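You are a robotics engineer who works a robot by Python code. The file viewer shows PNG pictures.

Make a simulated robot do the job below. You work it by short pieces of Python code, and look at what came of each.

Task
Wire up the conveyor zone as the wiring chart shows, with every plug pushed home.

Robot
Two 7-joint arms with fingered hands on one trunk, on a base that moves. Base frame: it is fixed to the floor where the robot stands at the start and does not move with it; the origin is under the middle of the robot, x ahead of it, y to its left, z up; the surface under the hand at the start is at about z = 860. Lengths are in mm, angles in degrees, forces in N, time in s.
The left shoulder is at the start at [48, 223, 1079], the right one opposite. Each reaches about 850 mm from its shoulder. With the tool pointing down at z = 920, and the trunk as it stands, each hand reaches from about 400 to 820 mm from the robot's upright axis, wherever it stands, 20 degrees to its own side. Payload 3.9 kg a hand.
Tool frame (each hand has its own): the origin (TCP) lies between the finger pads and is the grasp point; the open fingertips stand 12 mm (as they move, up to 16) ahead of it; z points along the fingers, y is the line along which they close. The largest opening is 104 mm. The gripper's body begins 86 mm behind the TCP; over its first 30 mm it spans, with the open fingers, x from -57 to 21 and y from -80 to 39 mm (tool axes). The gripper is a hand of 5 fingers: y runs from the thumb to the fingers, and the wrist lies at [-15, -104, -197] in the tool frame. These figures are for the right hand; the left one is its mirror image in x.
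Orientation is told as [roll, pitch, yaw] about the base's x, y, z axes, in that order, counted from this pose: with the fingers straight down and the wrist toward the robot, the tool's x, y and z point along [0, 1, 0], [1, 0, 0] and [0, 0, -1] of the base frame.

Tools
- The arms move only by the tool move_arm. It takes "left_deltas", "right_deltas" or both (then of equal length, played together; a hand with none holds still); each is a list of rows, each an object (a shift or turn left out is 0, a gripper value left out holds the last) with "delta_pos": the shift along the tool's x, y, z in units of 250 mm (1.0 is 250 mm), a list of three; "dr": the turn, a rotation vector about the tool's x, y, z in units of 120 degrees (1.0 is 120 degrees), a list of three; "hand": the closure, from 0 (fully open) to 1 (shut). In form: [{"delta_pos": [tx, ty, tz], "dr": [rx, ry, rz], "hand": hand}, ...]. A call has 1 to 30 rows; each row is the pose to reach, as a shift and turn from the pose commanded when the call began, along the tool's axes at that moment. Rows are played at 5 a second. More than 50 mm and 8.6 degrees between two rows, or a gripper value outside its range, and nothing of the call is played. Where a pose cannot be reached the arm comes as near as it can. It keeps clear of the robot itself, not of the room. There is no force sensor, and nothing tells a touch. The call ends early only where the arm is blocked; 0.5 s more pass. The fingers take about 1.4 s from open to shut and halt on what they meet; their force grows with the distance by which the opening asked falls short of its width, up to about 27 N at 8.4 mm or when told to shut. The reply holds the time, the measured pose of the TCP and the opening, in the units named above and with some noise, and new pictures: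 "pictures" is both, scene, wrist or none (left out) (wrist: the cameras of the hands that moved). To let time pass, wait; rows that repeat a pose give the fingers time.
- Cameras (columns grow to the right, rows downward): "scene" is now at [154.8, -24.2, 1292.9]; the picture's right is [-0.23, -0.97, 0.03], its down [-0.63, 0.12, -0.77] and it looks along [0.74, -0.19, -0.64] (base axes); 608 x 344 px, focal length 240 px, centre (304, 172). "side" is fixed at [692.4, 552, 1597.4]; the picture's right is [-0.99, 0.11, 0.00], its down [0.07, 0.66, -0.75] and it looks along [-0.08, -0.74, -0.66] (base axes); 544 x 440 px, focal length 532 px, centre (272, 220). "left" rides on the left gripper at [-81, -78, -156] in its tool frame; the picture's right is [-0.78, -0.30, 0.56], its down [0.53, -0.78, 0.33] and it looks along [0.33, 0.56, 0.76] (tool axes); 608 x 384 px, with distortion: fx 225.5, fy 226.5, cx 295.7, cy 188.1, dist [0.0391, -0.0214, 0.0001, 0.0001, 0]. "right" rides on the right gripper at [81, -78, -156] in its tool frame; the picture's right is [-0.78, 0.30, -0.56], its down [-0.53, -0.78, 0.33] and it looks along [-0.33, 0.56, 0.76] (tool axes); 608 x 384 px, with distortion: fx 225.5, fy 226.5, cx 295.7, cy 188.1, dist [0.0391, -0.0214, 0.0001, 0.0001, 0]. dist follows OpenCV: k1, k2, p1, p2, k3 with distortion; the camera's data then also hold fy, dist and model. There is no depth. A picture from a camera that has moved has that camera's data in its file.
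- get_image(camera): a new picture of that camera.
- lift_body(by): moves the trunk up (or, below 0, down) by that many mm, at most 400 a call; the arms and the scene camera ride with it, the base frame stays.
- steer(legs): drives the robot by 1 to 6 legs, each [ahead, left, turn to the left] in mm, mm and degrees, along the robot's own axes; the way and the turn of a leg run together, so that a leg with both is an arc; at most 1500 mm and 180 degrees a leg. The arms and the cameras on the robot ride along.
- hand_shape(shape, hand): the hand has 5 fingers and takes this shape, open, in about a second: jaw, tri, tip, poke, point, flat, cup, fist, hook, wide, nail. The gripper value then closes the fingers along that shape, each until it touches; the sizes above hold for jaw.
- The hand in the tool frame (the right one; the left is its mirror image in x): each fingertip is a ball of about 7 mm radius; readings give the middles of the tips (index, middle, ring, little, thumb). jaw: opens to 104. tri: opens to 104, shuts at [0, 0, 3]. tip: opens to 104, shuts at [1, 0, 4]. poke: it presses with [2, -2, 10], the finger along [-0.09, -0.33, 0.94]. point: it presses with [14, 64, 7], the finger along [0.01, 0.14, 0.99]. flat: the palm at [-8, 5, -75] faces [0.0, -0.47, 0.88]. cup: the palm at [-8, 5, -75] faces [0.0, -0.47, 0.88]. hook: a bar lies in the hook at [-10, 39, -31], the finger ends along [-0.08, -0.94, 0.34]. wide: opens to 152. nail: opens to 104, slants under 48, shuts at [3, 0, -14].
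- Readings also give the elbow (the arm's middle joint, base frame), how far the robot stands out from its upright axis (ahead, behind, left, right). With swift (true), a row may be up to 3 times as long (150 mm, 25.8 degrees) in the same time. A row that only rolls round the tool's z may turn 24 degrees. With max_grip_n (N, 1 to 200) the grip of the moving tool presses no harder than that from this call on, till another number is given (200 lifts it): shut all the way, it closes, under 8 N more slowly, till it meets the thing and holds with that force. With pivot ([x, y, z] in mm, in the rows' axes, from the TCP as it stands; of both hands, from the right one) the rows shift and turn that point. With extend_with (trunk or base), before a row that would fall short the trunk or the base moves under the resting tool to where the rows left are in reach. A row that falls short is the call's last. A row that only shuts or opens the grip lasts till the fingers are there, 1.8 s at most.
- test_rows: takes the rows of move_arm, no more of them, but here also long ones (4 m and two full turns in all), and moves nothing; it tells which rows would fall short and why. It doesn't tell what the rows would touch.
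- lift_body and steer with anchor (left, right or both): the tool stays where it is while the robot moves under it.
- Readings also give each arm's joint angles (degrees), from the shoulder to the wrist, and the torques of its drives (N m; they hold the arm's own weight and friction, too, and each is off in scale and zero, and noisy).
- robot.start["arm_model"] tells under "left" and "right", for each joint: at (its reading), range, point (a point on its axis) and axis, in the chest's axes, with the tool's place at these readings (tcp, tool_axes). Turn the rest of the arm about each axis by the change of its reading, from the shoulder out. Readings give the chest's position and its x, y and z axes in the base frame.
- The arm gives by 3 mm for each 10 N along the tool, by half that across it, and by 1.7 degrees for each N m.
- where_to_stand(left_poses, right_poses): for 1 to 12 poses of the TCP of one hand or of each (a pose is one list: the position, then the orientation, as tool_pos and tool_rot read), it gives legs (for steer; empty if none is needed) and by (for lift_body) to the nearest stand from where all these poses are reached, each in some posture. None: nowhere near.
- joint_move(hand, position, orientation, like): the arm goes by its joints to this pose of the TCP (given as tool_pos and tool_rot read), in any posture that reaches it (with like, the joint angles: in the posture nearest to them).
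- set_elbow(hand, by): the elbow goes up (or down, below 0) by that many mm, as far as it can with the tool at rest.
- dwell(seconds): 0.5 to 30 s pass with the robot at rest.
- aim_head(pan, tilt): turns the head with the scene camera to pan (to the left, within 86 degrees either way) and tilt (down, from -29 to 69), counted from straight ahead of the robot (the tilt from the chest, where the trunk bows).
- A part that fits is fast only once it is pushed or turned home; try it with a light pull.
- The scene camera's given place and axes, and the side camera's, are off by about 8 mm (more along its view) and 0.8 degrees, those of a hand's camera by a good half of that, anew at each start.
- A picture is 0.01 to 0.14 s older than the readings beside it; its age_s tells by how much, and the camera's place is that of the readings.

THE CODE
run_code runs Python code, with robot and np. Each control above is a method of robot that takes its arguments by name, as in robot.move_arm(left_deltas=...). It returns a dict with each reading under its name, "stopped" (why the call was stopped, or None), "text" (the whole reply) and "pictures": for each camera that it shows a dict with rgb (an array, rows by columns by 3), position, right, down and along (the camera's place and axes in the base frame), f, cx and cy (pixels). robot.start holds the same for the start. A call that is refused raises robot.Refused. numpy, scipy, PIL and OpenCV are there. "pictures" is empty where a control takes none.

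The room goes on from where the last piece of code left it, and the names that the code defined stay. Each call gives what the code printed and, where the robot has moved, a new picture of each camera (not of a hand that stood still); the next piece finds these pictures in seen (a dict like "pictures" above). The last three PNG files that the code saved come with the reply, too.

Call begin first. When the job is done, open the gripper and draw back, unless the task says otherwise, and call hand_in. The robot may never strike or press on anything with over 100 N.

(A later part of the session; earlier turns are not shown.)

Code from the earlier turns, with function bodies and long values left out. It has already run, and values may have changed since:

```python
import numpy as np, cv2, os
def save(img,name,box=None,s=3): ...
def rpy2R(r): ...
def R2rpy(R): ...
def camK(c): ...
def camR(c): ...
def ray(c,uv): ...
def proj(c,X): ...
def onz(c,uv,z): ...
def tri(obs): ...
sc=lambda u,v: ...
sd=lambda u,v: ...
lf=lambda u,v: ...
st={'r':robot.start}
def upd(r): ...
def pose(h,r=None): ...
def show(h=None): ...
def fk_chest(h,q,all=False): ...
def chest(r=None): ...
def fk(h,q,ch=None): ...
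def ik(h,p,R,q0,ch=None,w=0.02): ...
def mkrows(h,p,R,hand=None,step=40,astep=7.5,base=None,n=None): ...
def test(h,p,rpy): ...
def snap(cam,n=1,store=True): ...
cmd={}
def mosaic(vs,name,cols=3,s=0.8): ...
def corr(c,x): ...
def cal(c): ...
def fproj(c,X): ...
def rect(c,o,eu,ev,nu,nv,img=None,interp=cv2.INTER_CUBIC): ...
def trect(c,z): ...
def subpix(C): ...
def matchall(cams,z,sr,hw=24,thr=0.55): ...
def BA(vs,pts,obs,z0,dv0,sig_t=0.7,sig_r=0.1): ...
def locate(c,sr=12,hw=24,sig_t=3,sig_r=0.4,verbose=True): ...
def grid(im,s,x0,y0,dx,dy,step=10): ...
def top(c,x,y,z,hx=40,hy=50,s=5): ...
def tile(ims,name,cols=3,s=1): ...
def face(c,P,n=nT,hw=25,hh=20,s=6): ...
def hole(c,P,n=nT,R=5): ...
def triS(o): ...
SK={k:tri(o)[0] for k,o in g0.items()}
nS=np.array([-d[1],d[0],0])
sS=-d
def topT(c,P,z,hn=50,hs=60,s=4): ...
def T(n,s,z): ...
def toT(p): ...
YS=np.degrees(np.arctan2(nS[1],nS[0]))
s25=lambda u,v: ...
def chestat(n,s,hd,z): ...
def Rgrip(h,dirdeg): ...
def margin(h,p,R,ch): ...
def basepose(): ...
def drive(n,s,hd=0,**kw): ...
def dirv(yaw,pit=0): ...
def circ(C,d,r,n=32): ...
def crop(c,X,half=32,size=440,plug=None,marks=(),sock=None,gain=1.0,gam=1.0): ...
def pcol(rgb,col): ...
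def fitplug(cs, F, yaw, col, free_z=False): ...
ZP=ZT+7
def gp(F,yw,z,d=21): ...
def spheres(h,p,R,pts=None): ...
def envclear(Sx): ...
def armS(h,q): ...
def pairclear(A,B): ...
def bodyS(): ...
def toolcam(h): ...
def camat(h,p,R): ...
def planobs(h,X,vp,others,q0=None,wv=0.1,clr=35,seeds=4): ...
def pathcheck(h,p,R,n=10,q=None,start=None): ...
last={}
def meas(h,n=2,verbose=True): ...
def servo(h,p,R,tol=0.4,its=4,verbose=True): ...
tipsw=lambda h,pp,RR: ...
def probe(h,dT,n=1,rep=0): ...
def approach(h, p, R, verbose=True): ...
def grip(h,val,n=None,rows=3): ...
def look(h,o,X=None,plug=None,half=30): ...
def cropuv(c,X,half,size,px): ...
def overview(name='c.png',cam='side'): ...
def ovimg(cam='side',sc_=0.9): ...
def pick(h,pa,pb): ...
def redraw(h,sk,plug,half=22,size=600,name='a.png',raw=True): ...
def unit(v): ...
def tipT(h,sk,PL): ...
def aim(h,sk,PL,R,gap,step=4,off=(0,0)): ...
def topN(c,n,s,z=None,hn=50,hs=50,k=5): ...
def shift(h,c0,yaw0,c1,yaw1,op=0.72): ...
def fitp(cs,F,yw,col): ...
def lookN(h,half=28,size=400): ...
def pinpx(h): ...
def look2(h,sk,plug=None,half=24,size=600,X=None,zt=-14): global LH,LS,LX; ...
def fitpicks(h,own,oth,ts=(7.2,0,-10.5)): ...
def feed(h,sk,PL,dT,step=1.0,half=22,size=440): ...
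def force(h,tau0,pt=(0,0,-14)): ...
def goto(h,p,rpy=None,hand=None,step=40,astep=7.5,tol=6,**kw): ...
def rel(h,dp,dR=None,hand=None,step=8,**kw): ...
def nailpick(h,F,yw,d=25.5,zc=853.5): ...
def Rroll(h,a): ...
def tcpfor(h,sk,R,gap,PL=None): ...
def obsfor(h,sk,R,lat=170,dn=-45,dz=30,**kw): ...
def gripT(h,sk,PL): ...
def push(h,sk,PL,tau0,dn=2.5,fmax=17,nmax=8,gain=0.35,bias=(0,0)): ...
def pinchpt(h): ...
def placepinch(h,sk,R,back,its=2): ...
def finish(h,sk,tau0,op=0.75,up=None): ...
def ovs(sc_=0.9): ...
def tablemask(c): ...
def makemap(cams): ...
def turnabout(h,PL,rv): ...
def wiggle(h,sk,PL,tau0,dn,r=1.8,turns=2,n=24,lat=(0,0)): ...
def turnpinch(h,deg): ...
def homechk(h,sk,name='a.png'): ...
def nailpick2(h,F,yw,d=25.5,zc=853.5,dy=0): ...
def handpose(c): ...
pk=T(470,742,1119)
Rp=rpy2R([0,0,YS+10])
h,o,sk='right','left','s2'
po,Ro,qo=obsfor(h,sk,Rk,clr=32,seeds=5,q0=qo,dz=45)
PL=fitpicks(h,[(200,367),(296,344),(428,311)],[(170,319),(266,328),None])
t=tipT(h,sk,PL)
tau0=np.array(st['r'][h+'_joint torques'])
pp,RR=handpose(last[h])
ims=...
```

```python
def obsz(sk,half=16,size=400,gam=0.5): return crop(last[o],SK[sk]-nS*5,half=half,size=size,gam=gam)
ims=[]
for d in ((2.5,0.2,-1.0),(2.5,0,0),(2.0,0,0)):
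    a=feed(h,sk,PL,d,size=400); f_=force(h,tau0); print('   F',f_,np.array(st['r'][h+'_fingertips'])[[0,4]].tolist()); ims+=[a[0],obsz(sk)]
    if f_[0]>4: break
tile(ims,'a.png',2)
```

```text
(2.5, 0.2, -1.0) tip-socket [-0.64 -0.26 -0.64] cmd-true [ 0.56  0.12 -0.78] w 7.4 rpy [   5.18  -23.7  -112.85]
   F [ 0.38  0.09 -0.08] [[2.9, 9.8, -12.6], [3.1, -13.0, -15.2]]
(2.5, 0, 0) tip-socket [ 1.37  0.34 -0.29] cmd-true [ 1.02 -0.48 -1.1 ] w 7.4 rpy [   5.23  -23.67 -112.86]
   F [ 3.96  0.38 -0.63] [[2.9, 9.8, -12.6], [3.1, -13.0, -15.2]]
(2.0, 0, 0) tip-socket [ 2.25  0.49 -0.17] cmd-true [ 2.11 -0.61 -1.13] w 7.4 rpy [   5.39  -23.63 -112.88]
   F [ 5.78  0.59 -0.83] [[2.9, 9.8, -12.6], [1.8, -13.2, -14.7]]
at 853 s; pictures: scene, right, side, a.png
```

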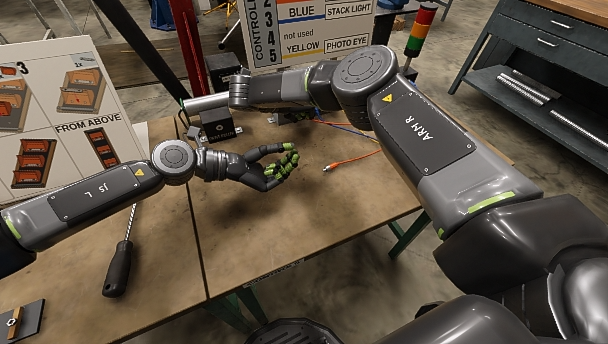

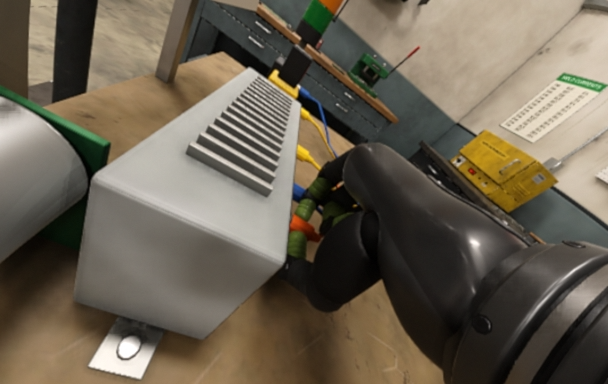

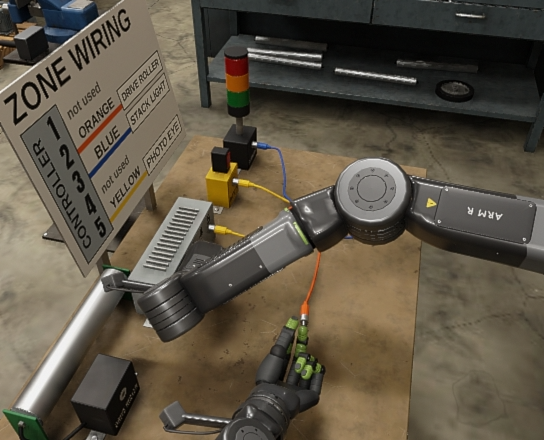

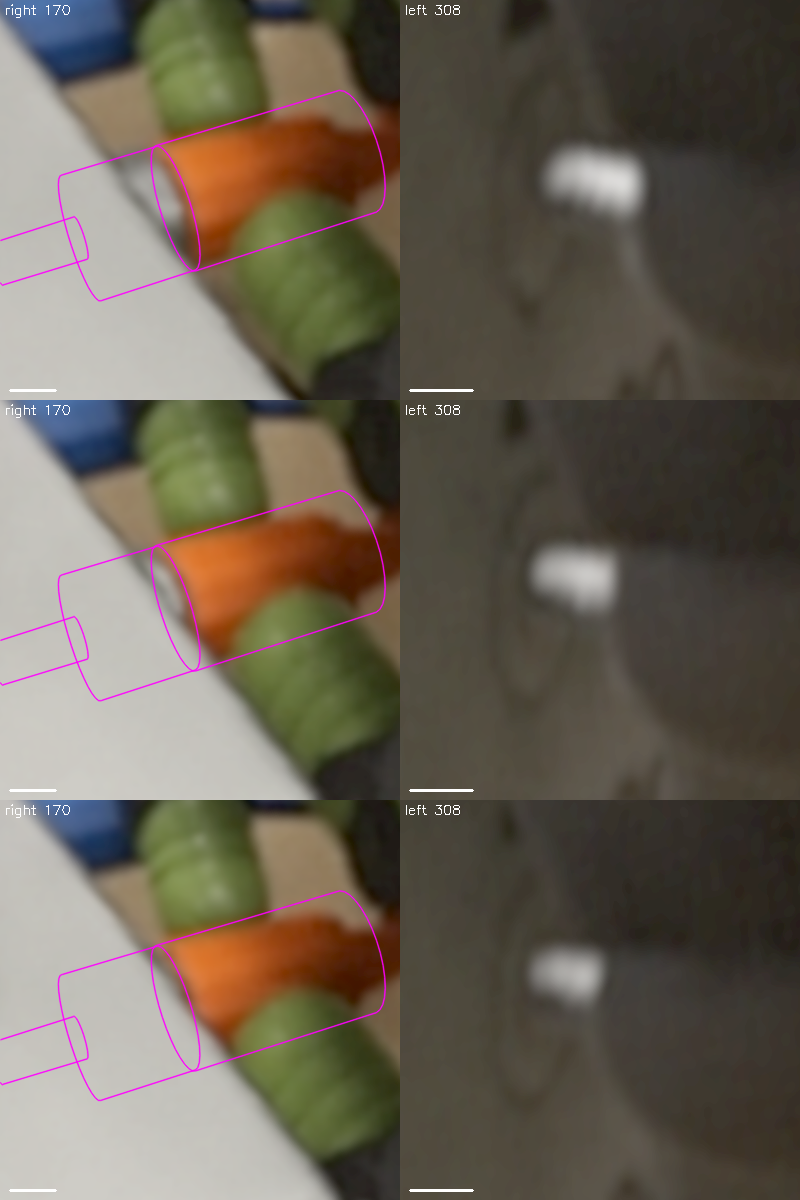

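```python
turnpinch(h,2); grip(h,1,13,2); print(force(h,tau0))
a=wiggle(h,sk,PL,tau0,1.5,r=1.5); ims=[a[0],obsz(sk)]
grip(h,1,18,2)
a=wiggle(h,sk,PL,tau0,2.0,r=1.5); ims+=[a[0],obsz(sk)]
tile(ims,'a.png',2)
```

```text
right width 6.7 [[3.4, 9.2, -13.9], [-7.8, -3.3, -58.3], [1.8, -13.2, -14.7]]
[ 7.04  0.14 -0.8 ]
locate: few right 5
(0, 0, 0) tip-socket [ 5.15 -1.56  0.04] cmd-true [ 0.81  0.51 -0.95] w 6.0 rpy [   6.19  -23.73 -114.94]
    F [ 7.3  -0.52 -0.96] [[3.4, 9.7, -13.4], [1.8, -13.2, -14.7]]
right width 6.2 [[4.6, 8.6, -13.5], [-7.8, -3.3, -58.3], [1.8, -13.2, -14.7]]
locate: few right 4
(0, 0, 0) tip-socket [ 6.01 -0.67 -0.8 ] cmd-true [ 1.94 -0.33 -0.15] w 6.2 rpy [   6.13  -23.7  -114.81]
    F [10.4  -0.22 -1.51] [[4.6, 8.6, -13.5], [1.8, -13.2, -14.7]]
at 867 s; pictures: scene, right, side, a.png
```

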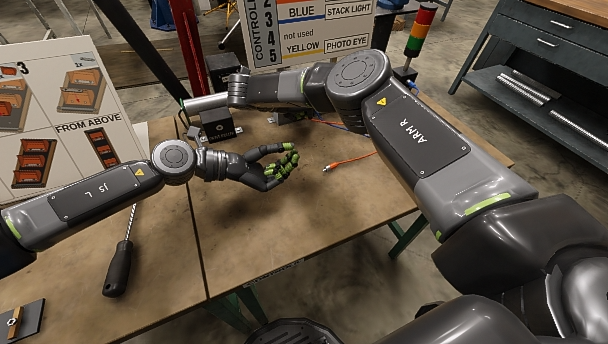

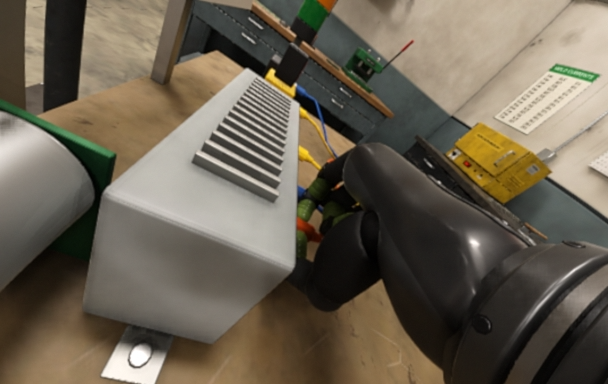

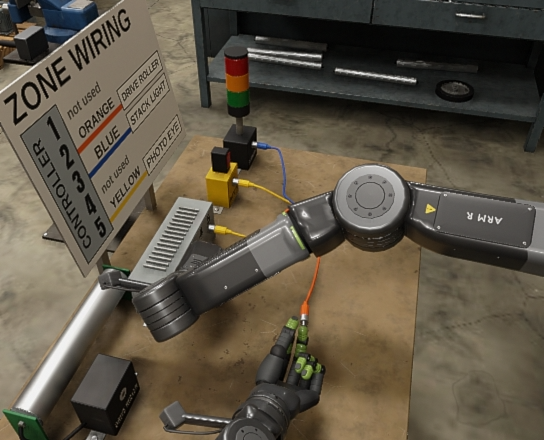

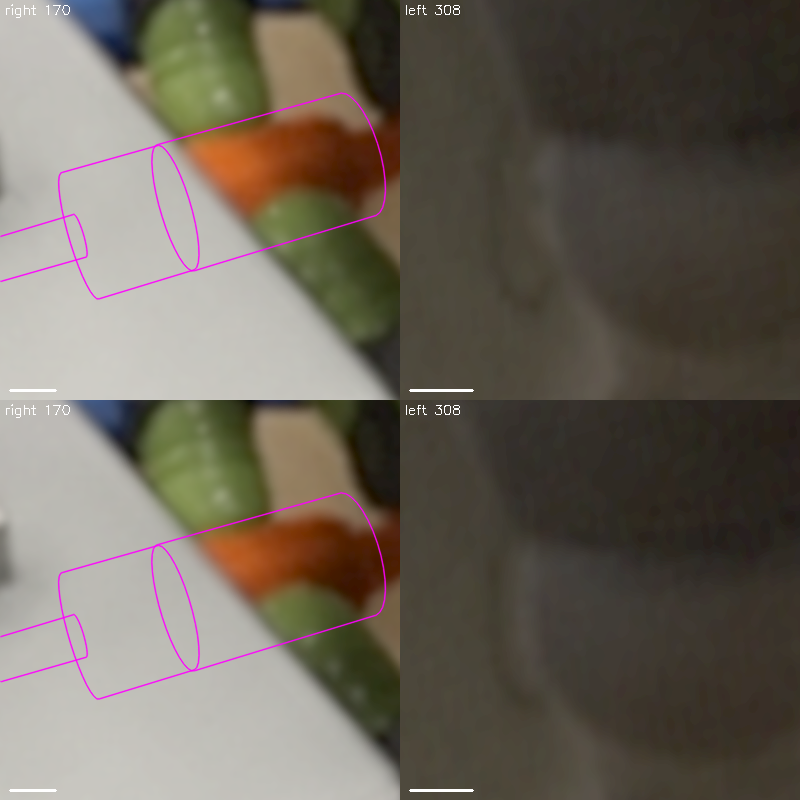

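```python
a=wiggle(h,sk,PL,tau0,2.5,r=1.5,lat=(0,0.3))
a=wiggle(h,sk,PL,tau0,2.0,r=1.5,lat=(0,0))
tile([crop(c,SK[sk]-nS*25,half=36,size=600,gam=0.6,plug=(SK[sk],nS)) for c in (last[h],last[o])],'a.png',2)
```

```text
locate: few right 4
(0, 0, 0) tip-socket [ 8.24  0.12 -0.12] cmd-true [ 2.22 -1.1  -0.54] w 6.2 rpy [   6.11  -23.72 -114.79]
    F [17.31 -0.99 -2.53] [[4.6, 8.6, -13.5], [1.8, -13.2, -14.7]]
locate: few right 4
(0, 0, 0) tip-socket [ 9.15 -1.06  0.07] cmd-true [ 3.3   0.02 -0.67] w 6.2 rpy [   6.19  -23.65 -114.9 ]
    F [14.46 -0.96 -3.38] [[4.6, 8.6, -13.5], [1.8, -13.2, -14.7]]
at 878 s; pictures: scene, right, side, a.png
```

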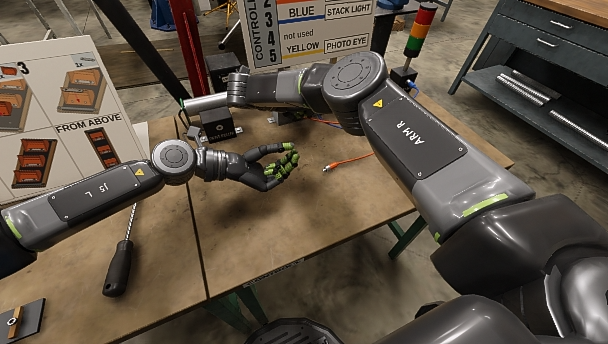

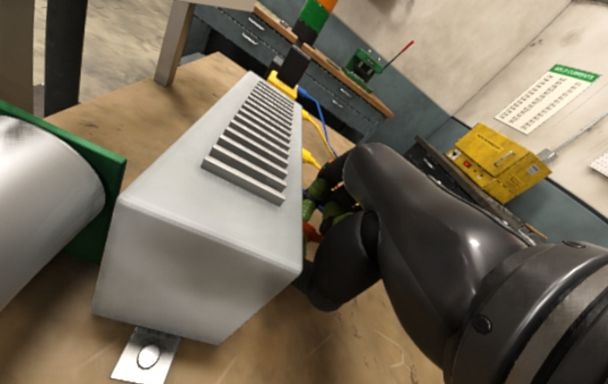

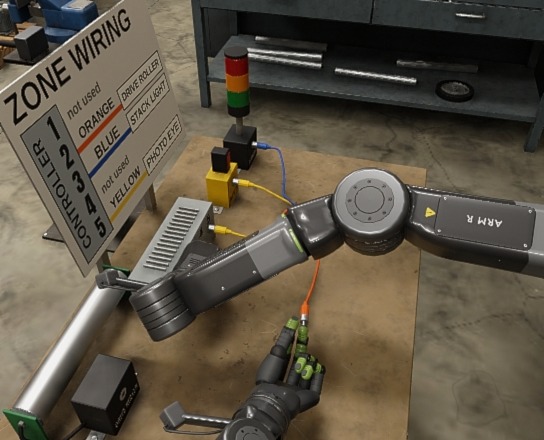

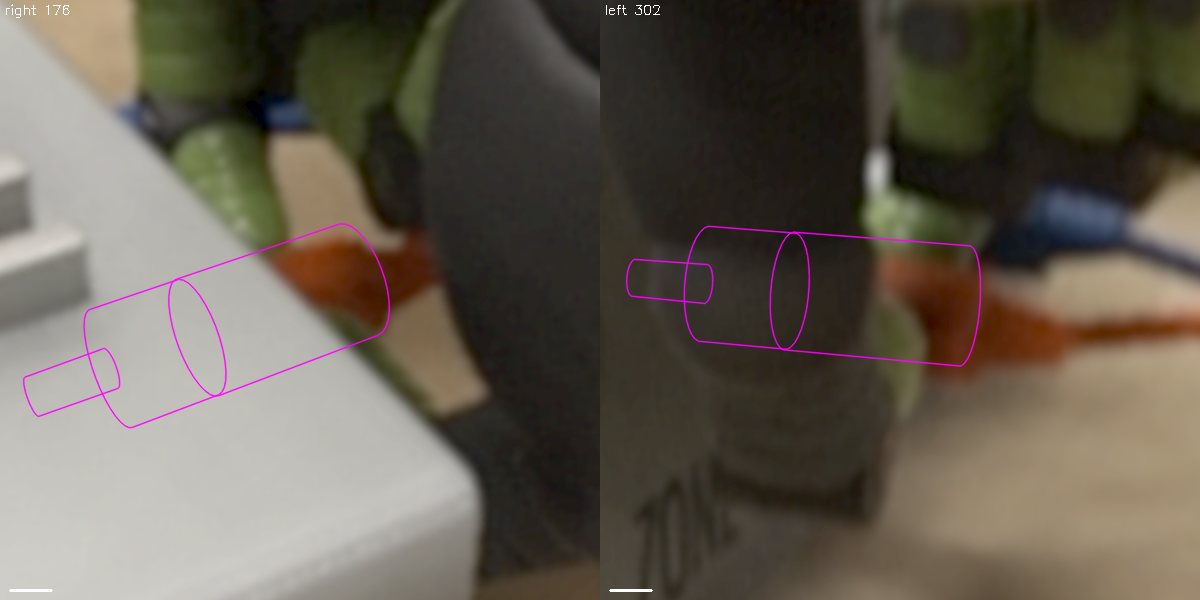

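```python
def hc(): return [crop(c,SK[sk]-nS*30,half=26,size=500,gam=0.55,plug=(SK[sk],nS)) for c in (last[h],last[o])]
ims=hc()
a=wiggle(h,sk,PL,tau0,1.2,r=1.4,lat=(0.3,1.8)); ims+=hc()
a=wiggle(h,sk,PL,tau0,1.5,r=1.4,lat=(0,0.3)); ims+=hc()
tile(ims,'a.png',2)
```

```text
locate: few right 4
(0, 0, 0) tip-socket [10.71  0.18  1.4 ] cmd-true [ 2.96 -0.9  -0.28] w 6.5 rpy [   6.08  -23.73 -114.84]
    F [16.29 -2.56 -2.23] [[4.2, 8.6, -13.3], [2.7, -12.7, -14.7]]
locate: few right 4
(0, 0, 0) tip-socket [10.17  0.04  2.55] cmd-true [ 5.01 -0.87 -1.09] w 6.6 rpy [   6.16  -23.77 -115.07]
    F [20.69 -2.34 -4.38] [[5.1, 8.7, -13.8], [2.7, -12.7, -14.7]]
at 889 s; pictures: scene, side, a.png
```

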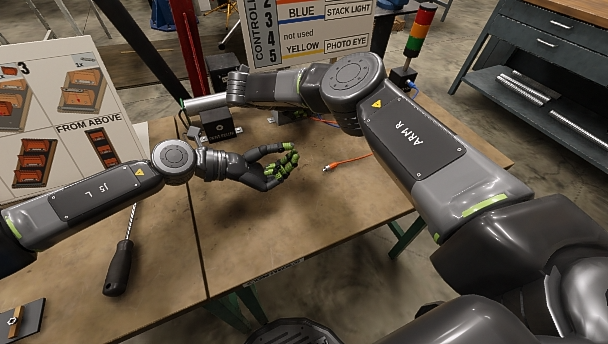

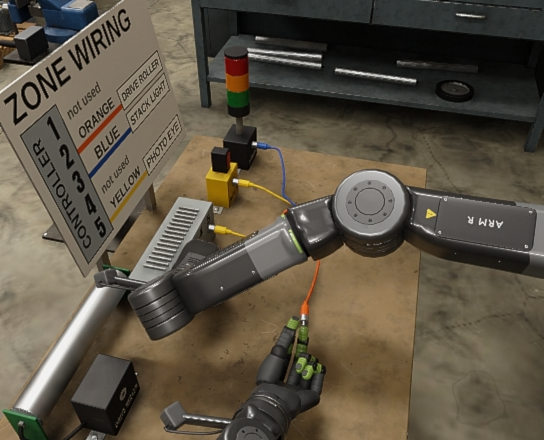

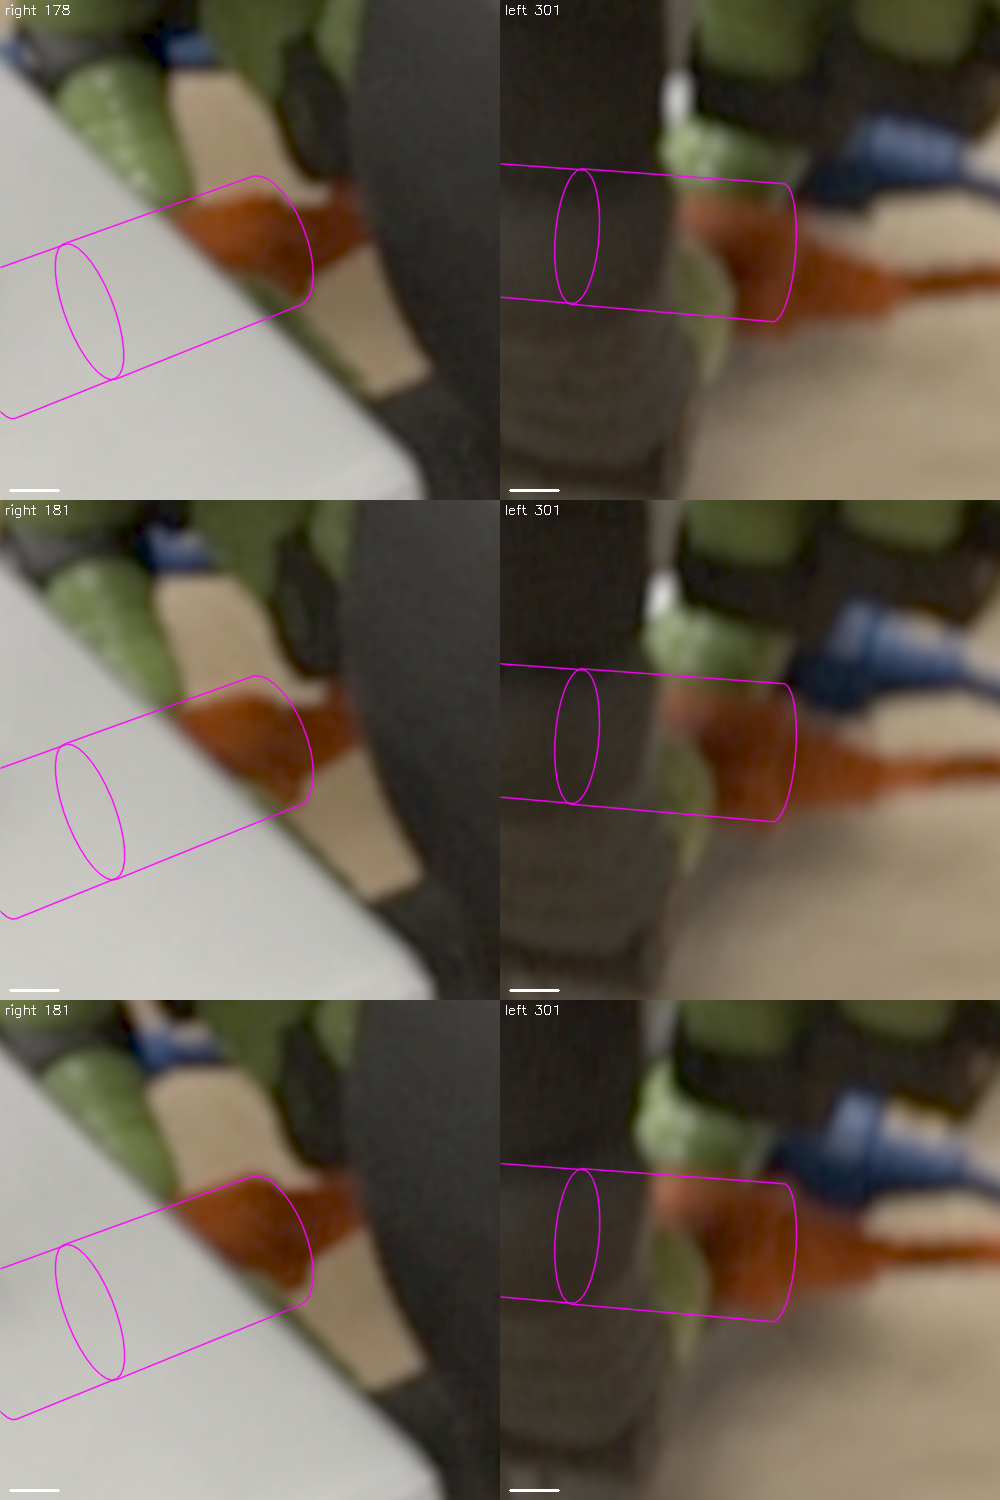

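```python
pr=cmd[h][0]+T(-33,0,0)-cmd[h][1][:,2]*50
q,e=ik(h,pr,cmd[h][1],st['r']['right_joint angles']); cl=pairclear(armS(h,q),armS(o,st['r']['left_joint angles'])).min(); print(q.round(0),e,cl)
if cl>25: finish(h,sk,tau0,op=0.8)
```

```text
[  98.   14. -119.   61. -116.  111.  -43.] 0.0048678536826248986 48.98862563230307
pull [-8.49 -2.58  2.77]
right width 21.0 [[1.6, 18.6, -15.0], [-8.9, -4.3, -48.1], [2.8, -18.5, -15.5]]
locate right 30 med 0.21 rot [-0.13  0.3   0.02] t [-1.21  0.92 -1.84]
locate left 96 med 0.21 rot [-0.09 -0.03  0.06] t [-0.7   2.59 -1.27]
at 898 s; pictures: scene, right, side, a.png
```

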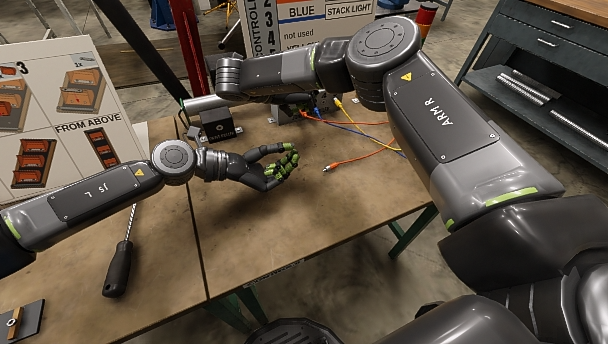

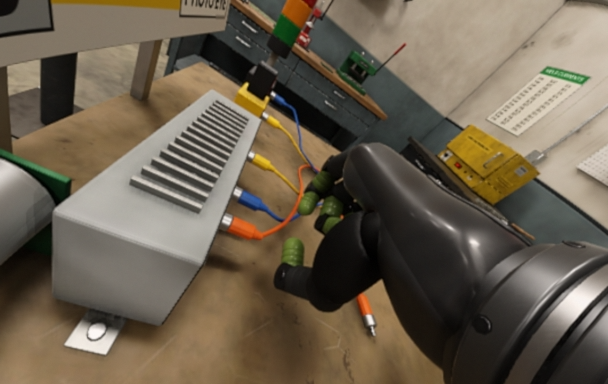

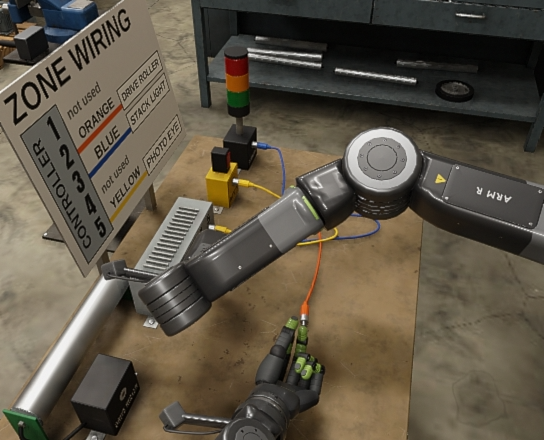

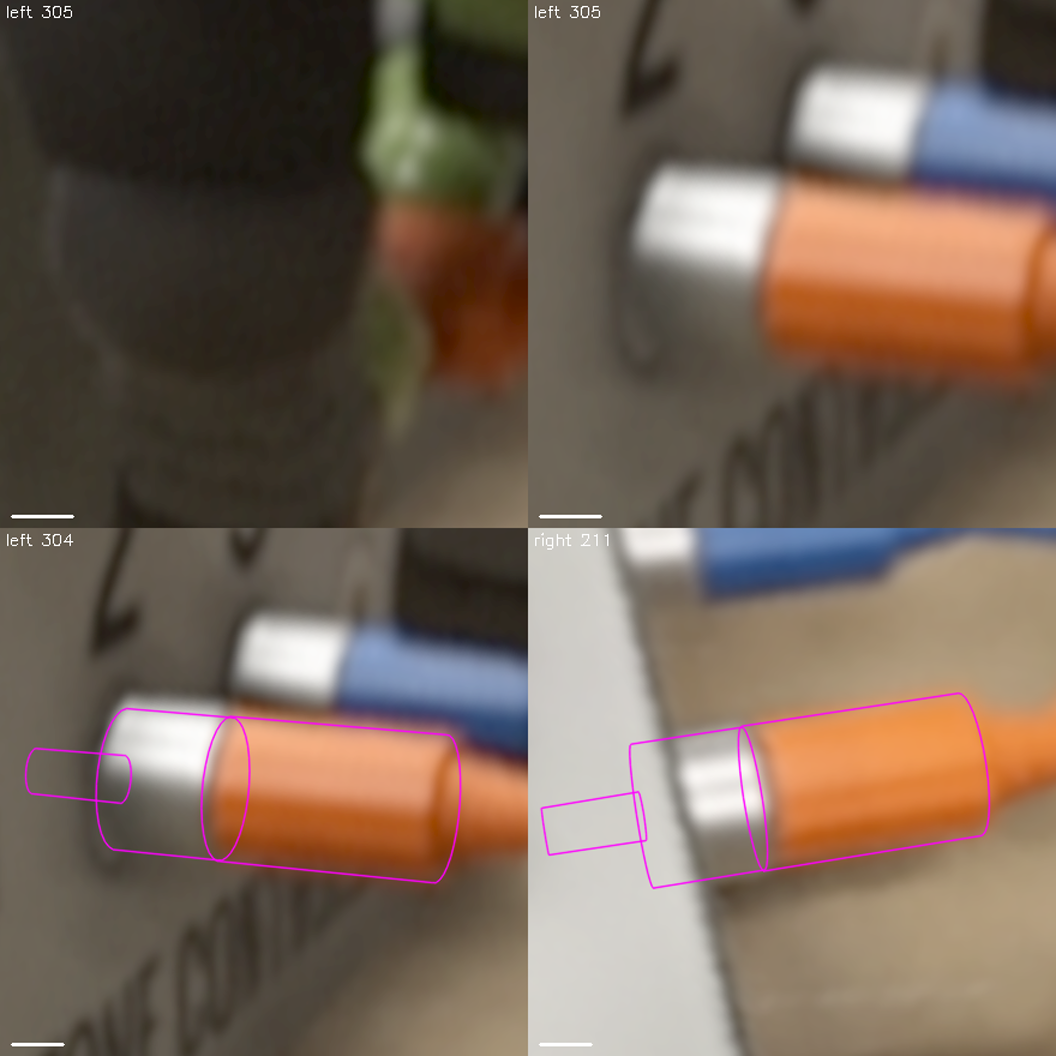

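```python
goto('left',po+[0,0,30]+60*sS+T(-20,0,0),Ro,step=20); pathcheck('left',pk,Rp); goto('left',pk,Rp,step=35,astep=7)
rel('right',T(-40,0,40),step=15)
R_=Rgrip('right',YS+60); pathcheck('right',T(500,200,1000),R_); goto('right',T(500,200,1000),R_,step=25,astep=6)
pp,RR=meas('right',3); cs=cal(snap('side',3))
tile([ovs(),ovimg('side')],'a.png',1,1.4)
```

```text
path ikerr 0.0 env [ 66.  66.  76. 103. 138. 168. 179. 186. 194. 201.] arm [ 87. 107. 132. 153. 179. 208. 239. 272. 305. 316.] q [ 127.   69.  -90.  135.  -95.   94. -106.]
path ikerr 0.0 env [ 92.  94.  95.  97.  99. 100. 102. 104. 105. 107.] arm [298. 287. 280. 278. 280. 286. 294. 306. 307. 306.] q [ 126.   64. -123.  136. -118.   85.  -78.]
locate right 208 med 0.17 rot [0.12 0.05 0.08] t [-1.38 -0.66  0.14]
at 910 s; pictures: scene, right, left, side, a.png
```

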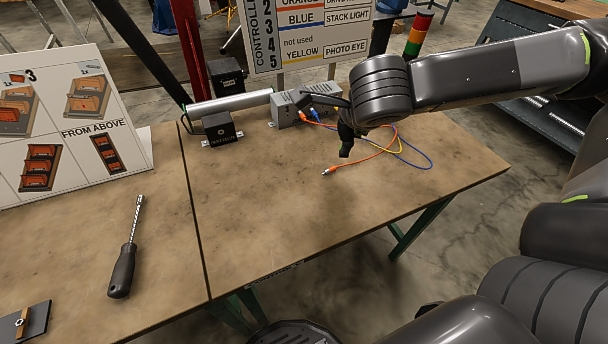

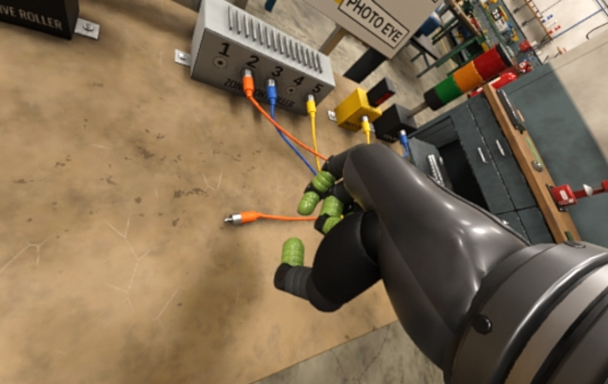

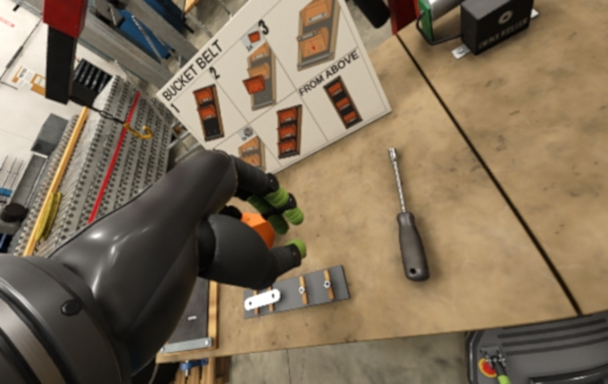

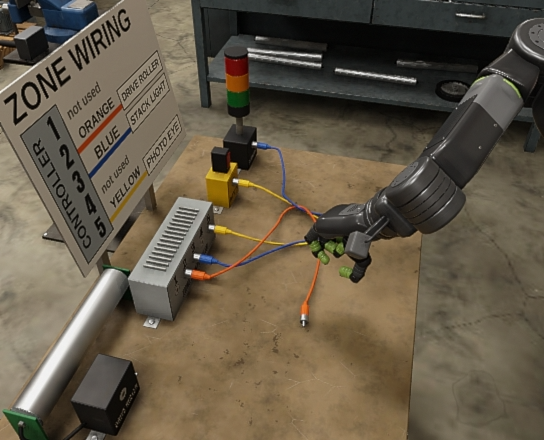

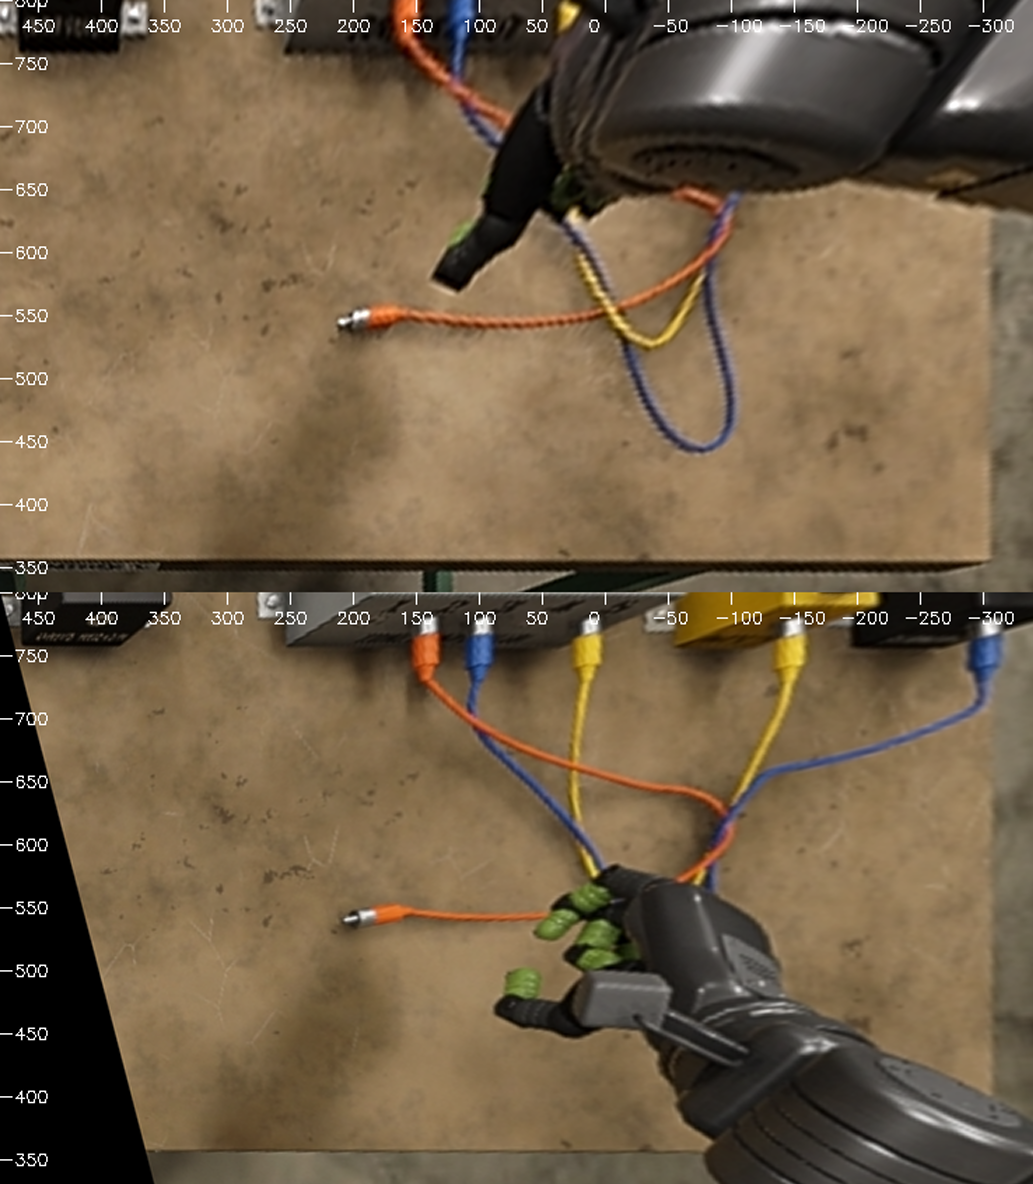

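```python
q0=st['r']['right_joint angles']; print(q0)
for n_,s_,z_,d_ in ((547,172,853.5,97),(560,300,875,90),(600,400,875,80),(630,460,880,70),(650,430,885,40)):
    R_=Rgrip('right',YS+d_); q,e=ik('right',T(n_,s_,z_),R_,q0); print(n_,s_,d_,q.round(0),round(e,1)); q0=q
R_=Rgrip('right',YS+97); print(test('right',T(547,172,853.5),R_))
goto('right',T(540,160,925),R_,step=20,astep=6); grip('right',0.75,200,2)
pp,RR=meas('right',3); cs=cal(snap('side',4)); sc=cal(snap('scene',4))
tile([topN(last['right'],550,180,hn=60,hs=60,k=4),topN(cs,550,180,hn=60,hs=60,k=4)],'a.png',2)
tile([crop(c,T(590,-50,865),half=90,size=600) for c in (cs,sc)],'b.png',2)
```

```text
[128.1, 63.6, -124.8, 136.4, -117.9, 84.2, -77.1]
547 172 97 [ 112.   68. -139.  118. -139.   38. -110.] 0.0
560 300 90 [ 106.   46. -127.  122. -139.   58.  -84.] 0.0
600 400 80 [ 101.   24. -119.  108. -130.   69.  -72.] 0.0
630 460 70 [  98.   11. -115.   93. -123.   76.  -68.] 0.0
650 430 40 [  96.    7. -112.   79. -113.   90.  -54.] 0.0
every row is in reach
right fingertips at the last pose, as now bent (base frame): [[590.0, -31.0, 868.0], [566.0, -36.0, 902.0], [559.0, -51.0, 910.0], [556.0, -62.0, 916.0], [554.0, -22.0, 869.0]]
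right width 25.8 [[2.2, 21.6, -14.4], [-8.9, -4.3, -48.1], [2.1, -20.9, -14.5]]
locate right 162 med 0.1 rot [ 0.   -0.06 -0.04] t [-0.21  0.93 -0.03]
at 914 s; pictures: scene, right, side, a.png, b.png
```

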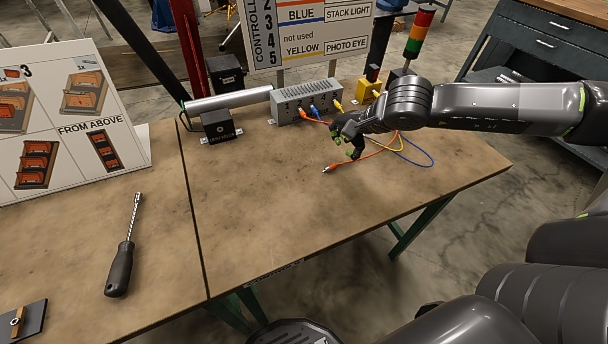

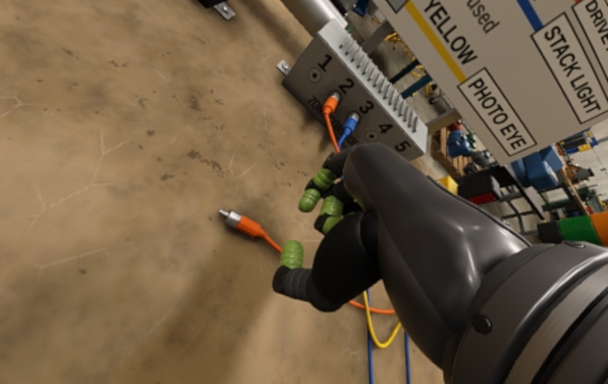

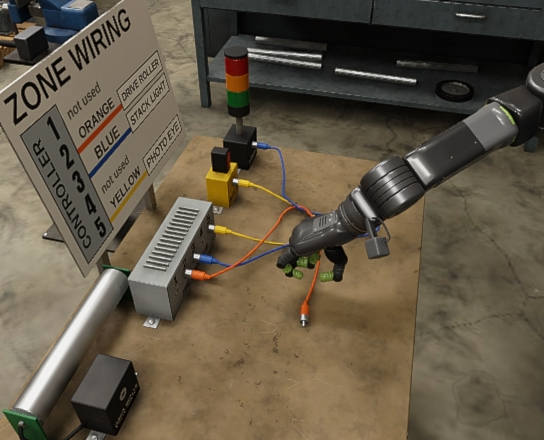

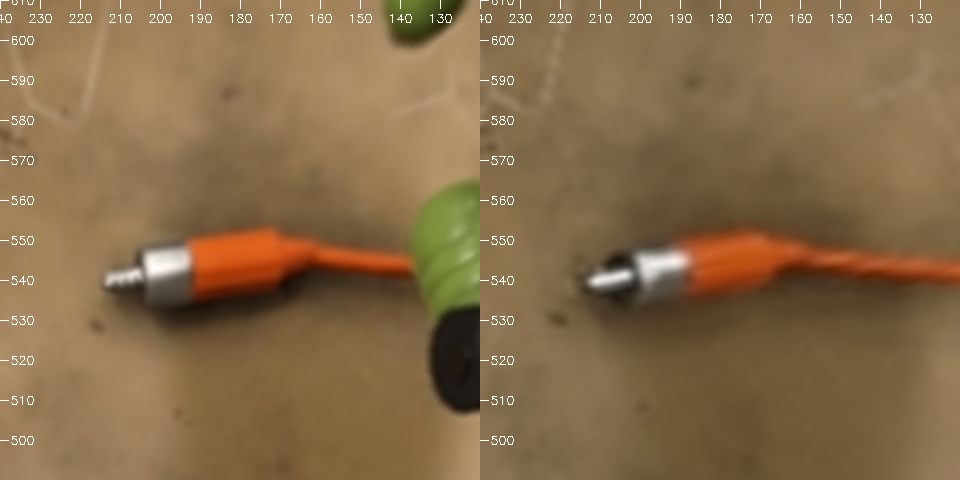

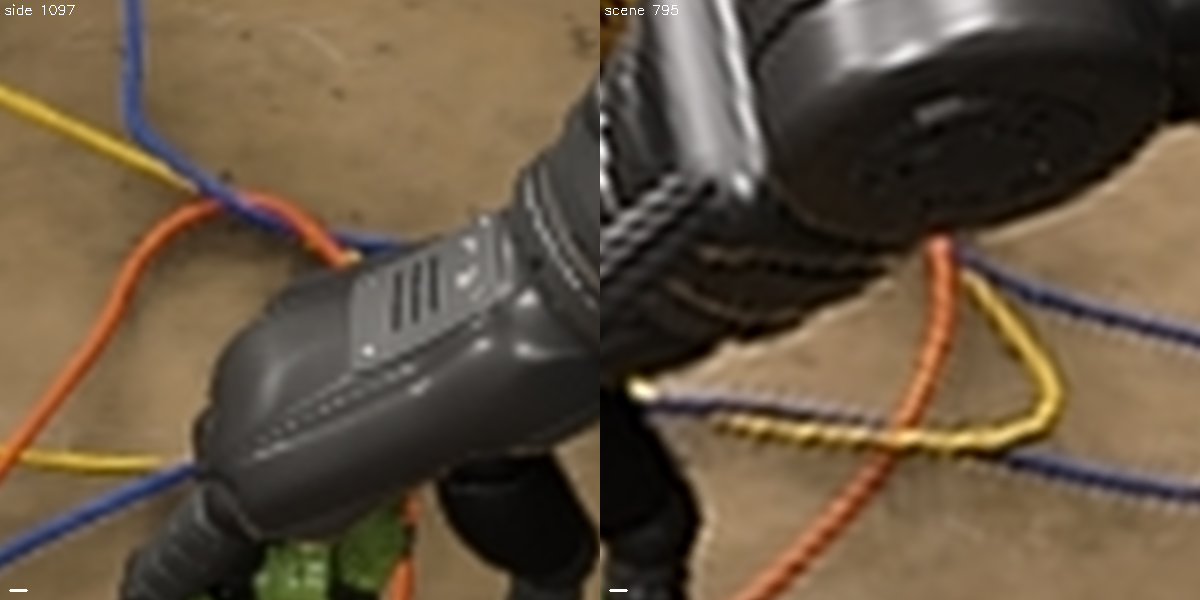

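```python
F=T(541.2,204,ZP); yw=YS+97
im0=crop(last['right'],F-10*dirv(yw),half=28,size=423,plug=(F,dirv(yw)))
im=nailpick2('right',F,yw,d=26.5,dy=1.0); tile([im0,im],'a.png',2)
tauD=np.array(st['r']['right_joint torques'])
```

```text
at errT [ 1.51 -0.11  0.82] rot [-0.05 -0.13 -0.09]
  at errT [0.62 0.71 1.05] rot [-0.12 -0.11 -0.14]
right width 9.7 [[3.6, 10.9, -13.0], [-9.1, -2.6, -54.9], [2.9, -14.1, -15.5]]
right width 7.7 [[4.4, 10.3, -13.1], [-8.5, -2.5, -58.1], [2.9, -14.1, -15.5]]
at 923 s; pictures: scene, right, side, a.png
```

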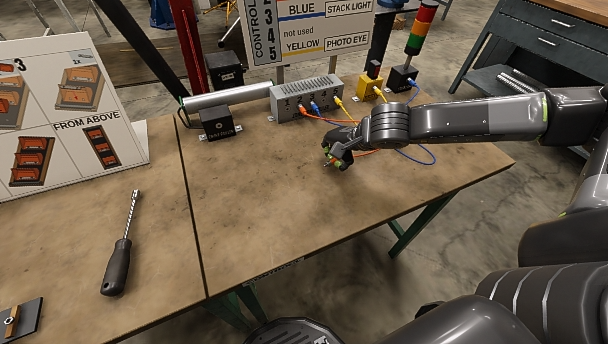

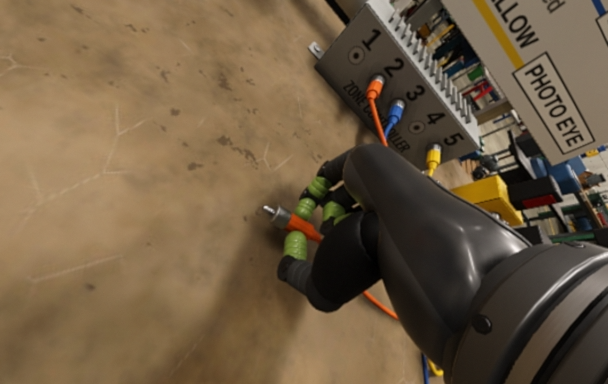

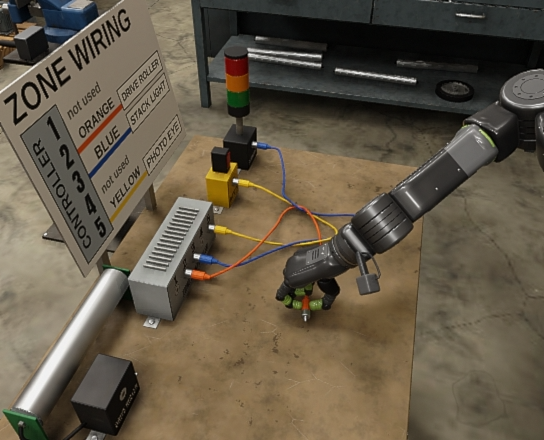

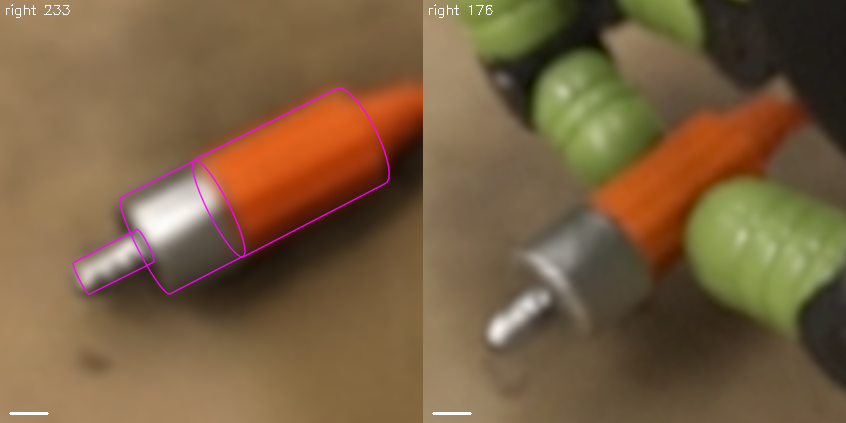

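```python
def stage(n_,s_,z_,d_,step=6):
    goto('right',T(n_,s_,z_),Rgrip('right',YS+d_),step=step,astep=3); upd(robot.dwell(seconds=0.5))
    c=cal(snap('right',1)); pp,RR=handpose(c); print(n_,s_,'w',st['r']['right_width'],np.array(st['r']['right_fingertips'])[[0,4]].tolist())
    return crop(c,pp+RR@np.array([10,0,-14]),half=28,size=423,gam=0.75),ovimg('side')
a1,b1=stage(555,250,872,92); a2,b2=stage(575,320,874,88)
save(np.vstack([np.hstack([b1,a1]),np.hstack([b2,a2])]),'a.png',None,1.2)
```

```text
555 250 w 7.6 [[4.4, 10.3, -13.1], [2.2, -13.8, -15.3]]
575 320 w 7.6 [[4.4, 10.3, -13.1], [2.2, -13.5, -14.8]]
at 930 s; pictures: scene, right, side, a.png
```

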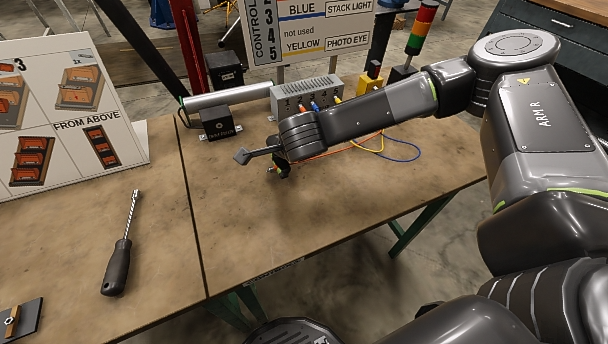

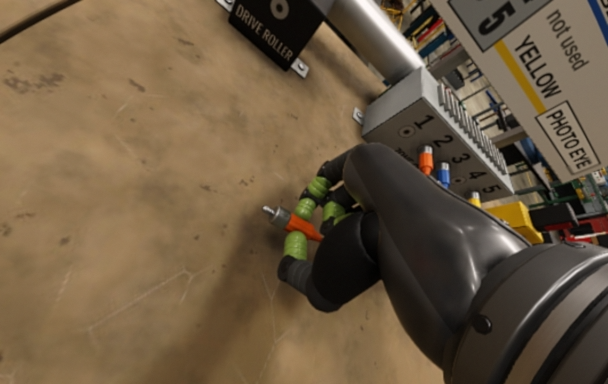

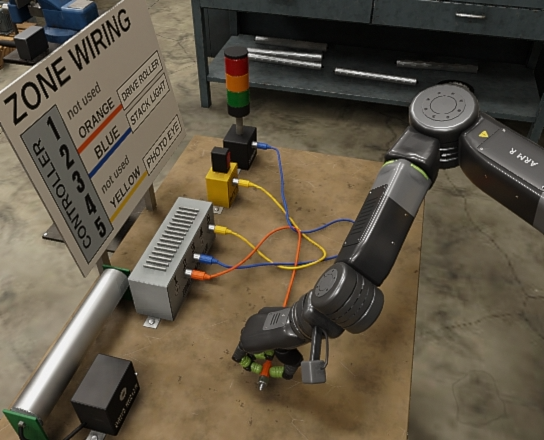

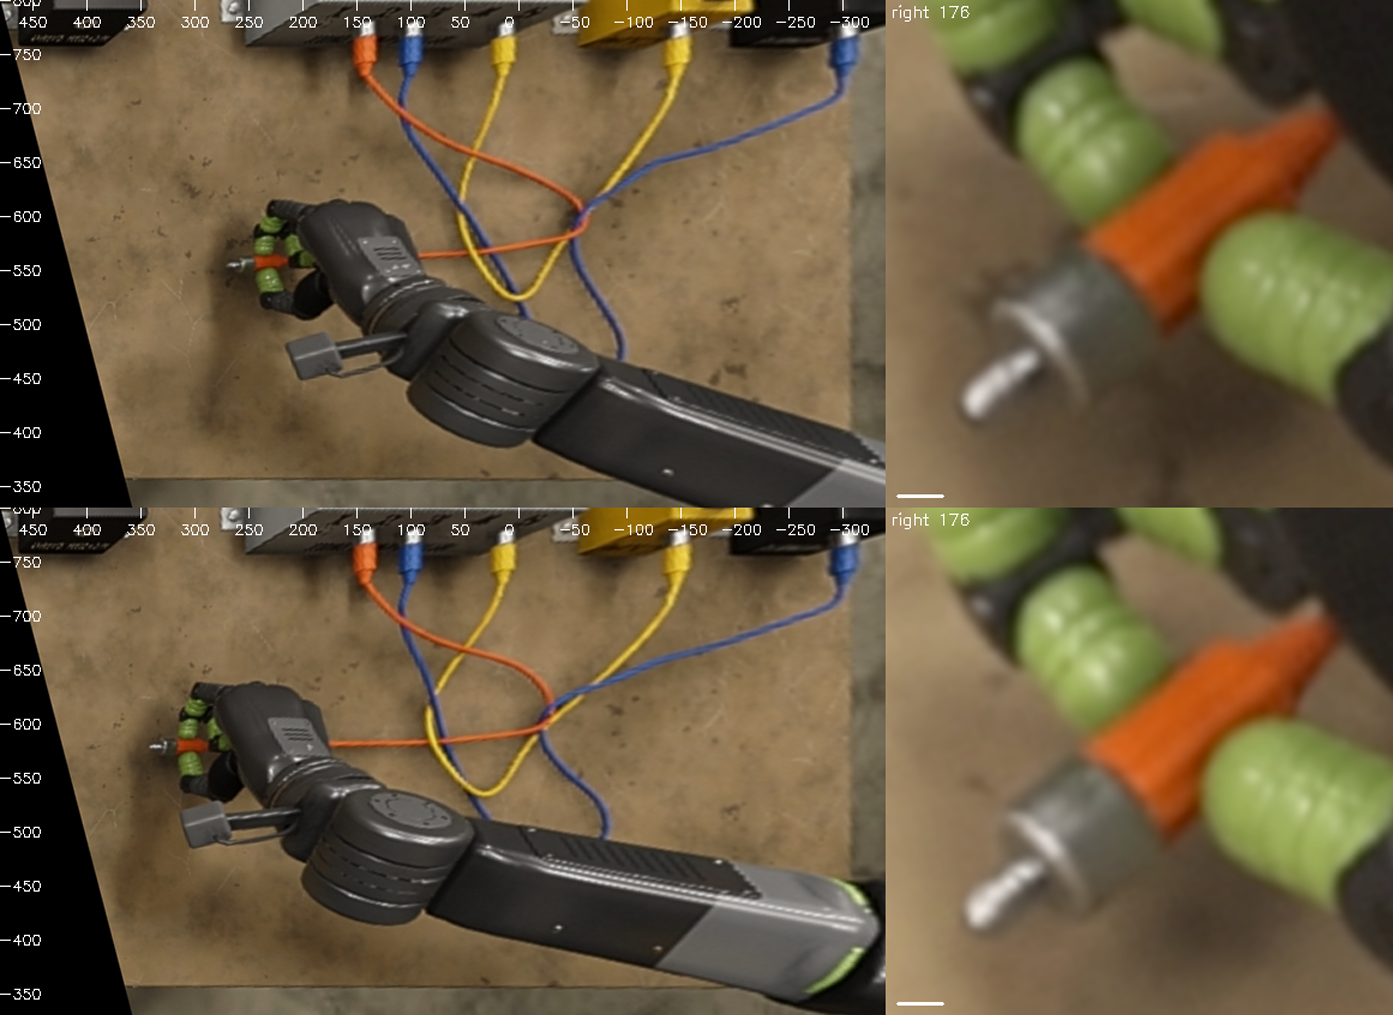

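```python
a1,b1=stage(600,400,875,85); a2,b2=stage(620,470,876,80)
print(st['r']['right_joint angles'])
save(np.vstack([np.hstack([b1,a1]),np.hstack([b2,a2])]),'a.png',None,1.2)
```

```text
600 400 w 7.6 [[2.7, 10.1, -13.8], [3.2, -14.2, -14.6]]
620 470 w 7.6 [[2.7, 10.1, -13.8], [3.2, -14.2, -14.6]]
[95.3, 15.5, -108.1, 98.1, -128.3, 77.2, -77.3]
at 938 s; pictures: scene, right, side, a.png
```

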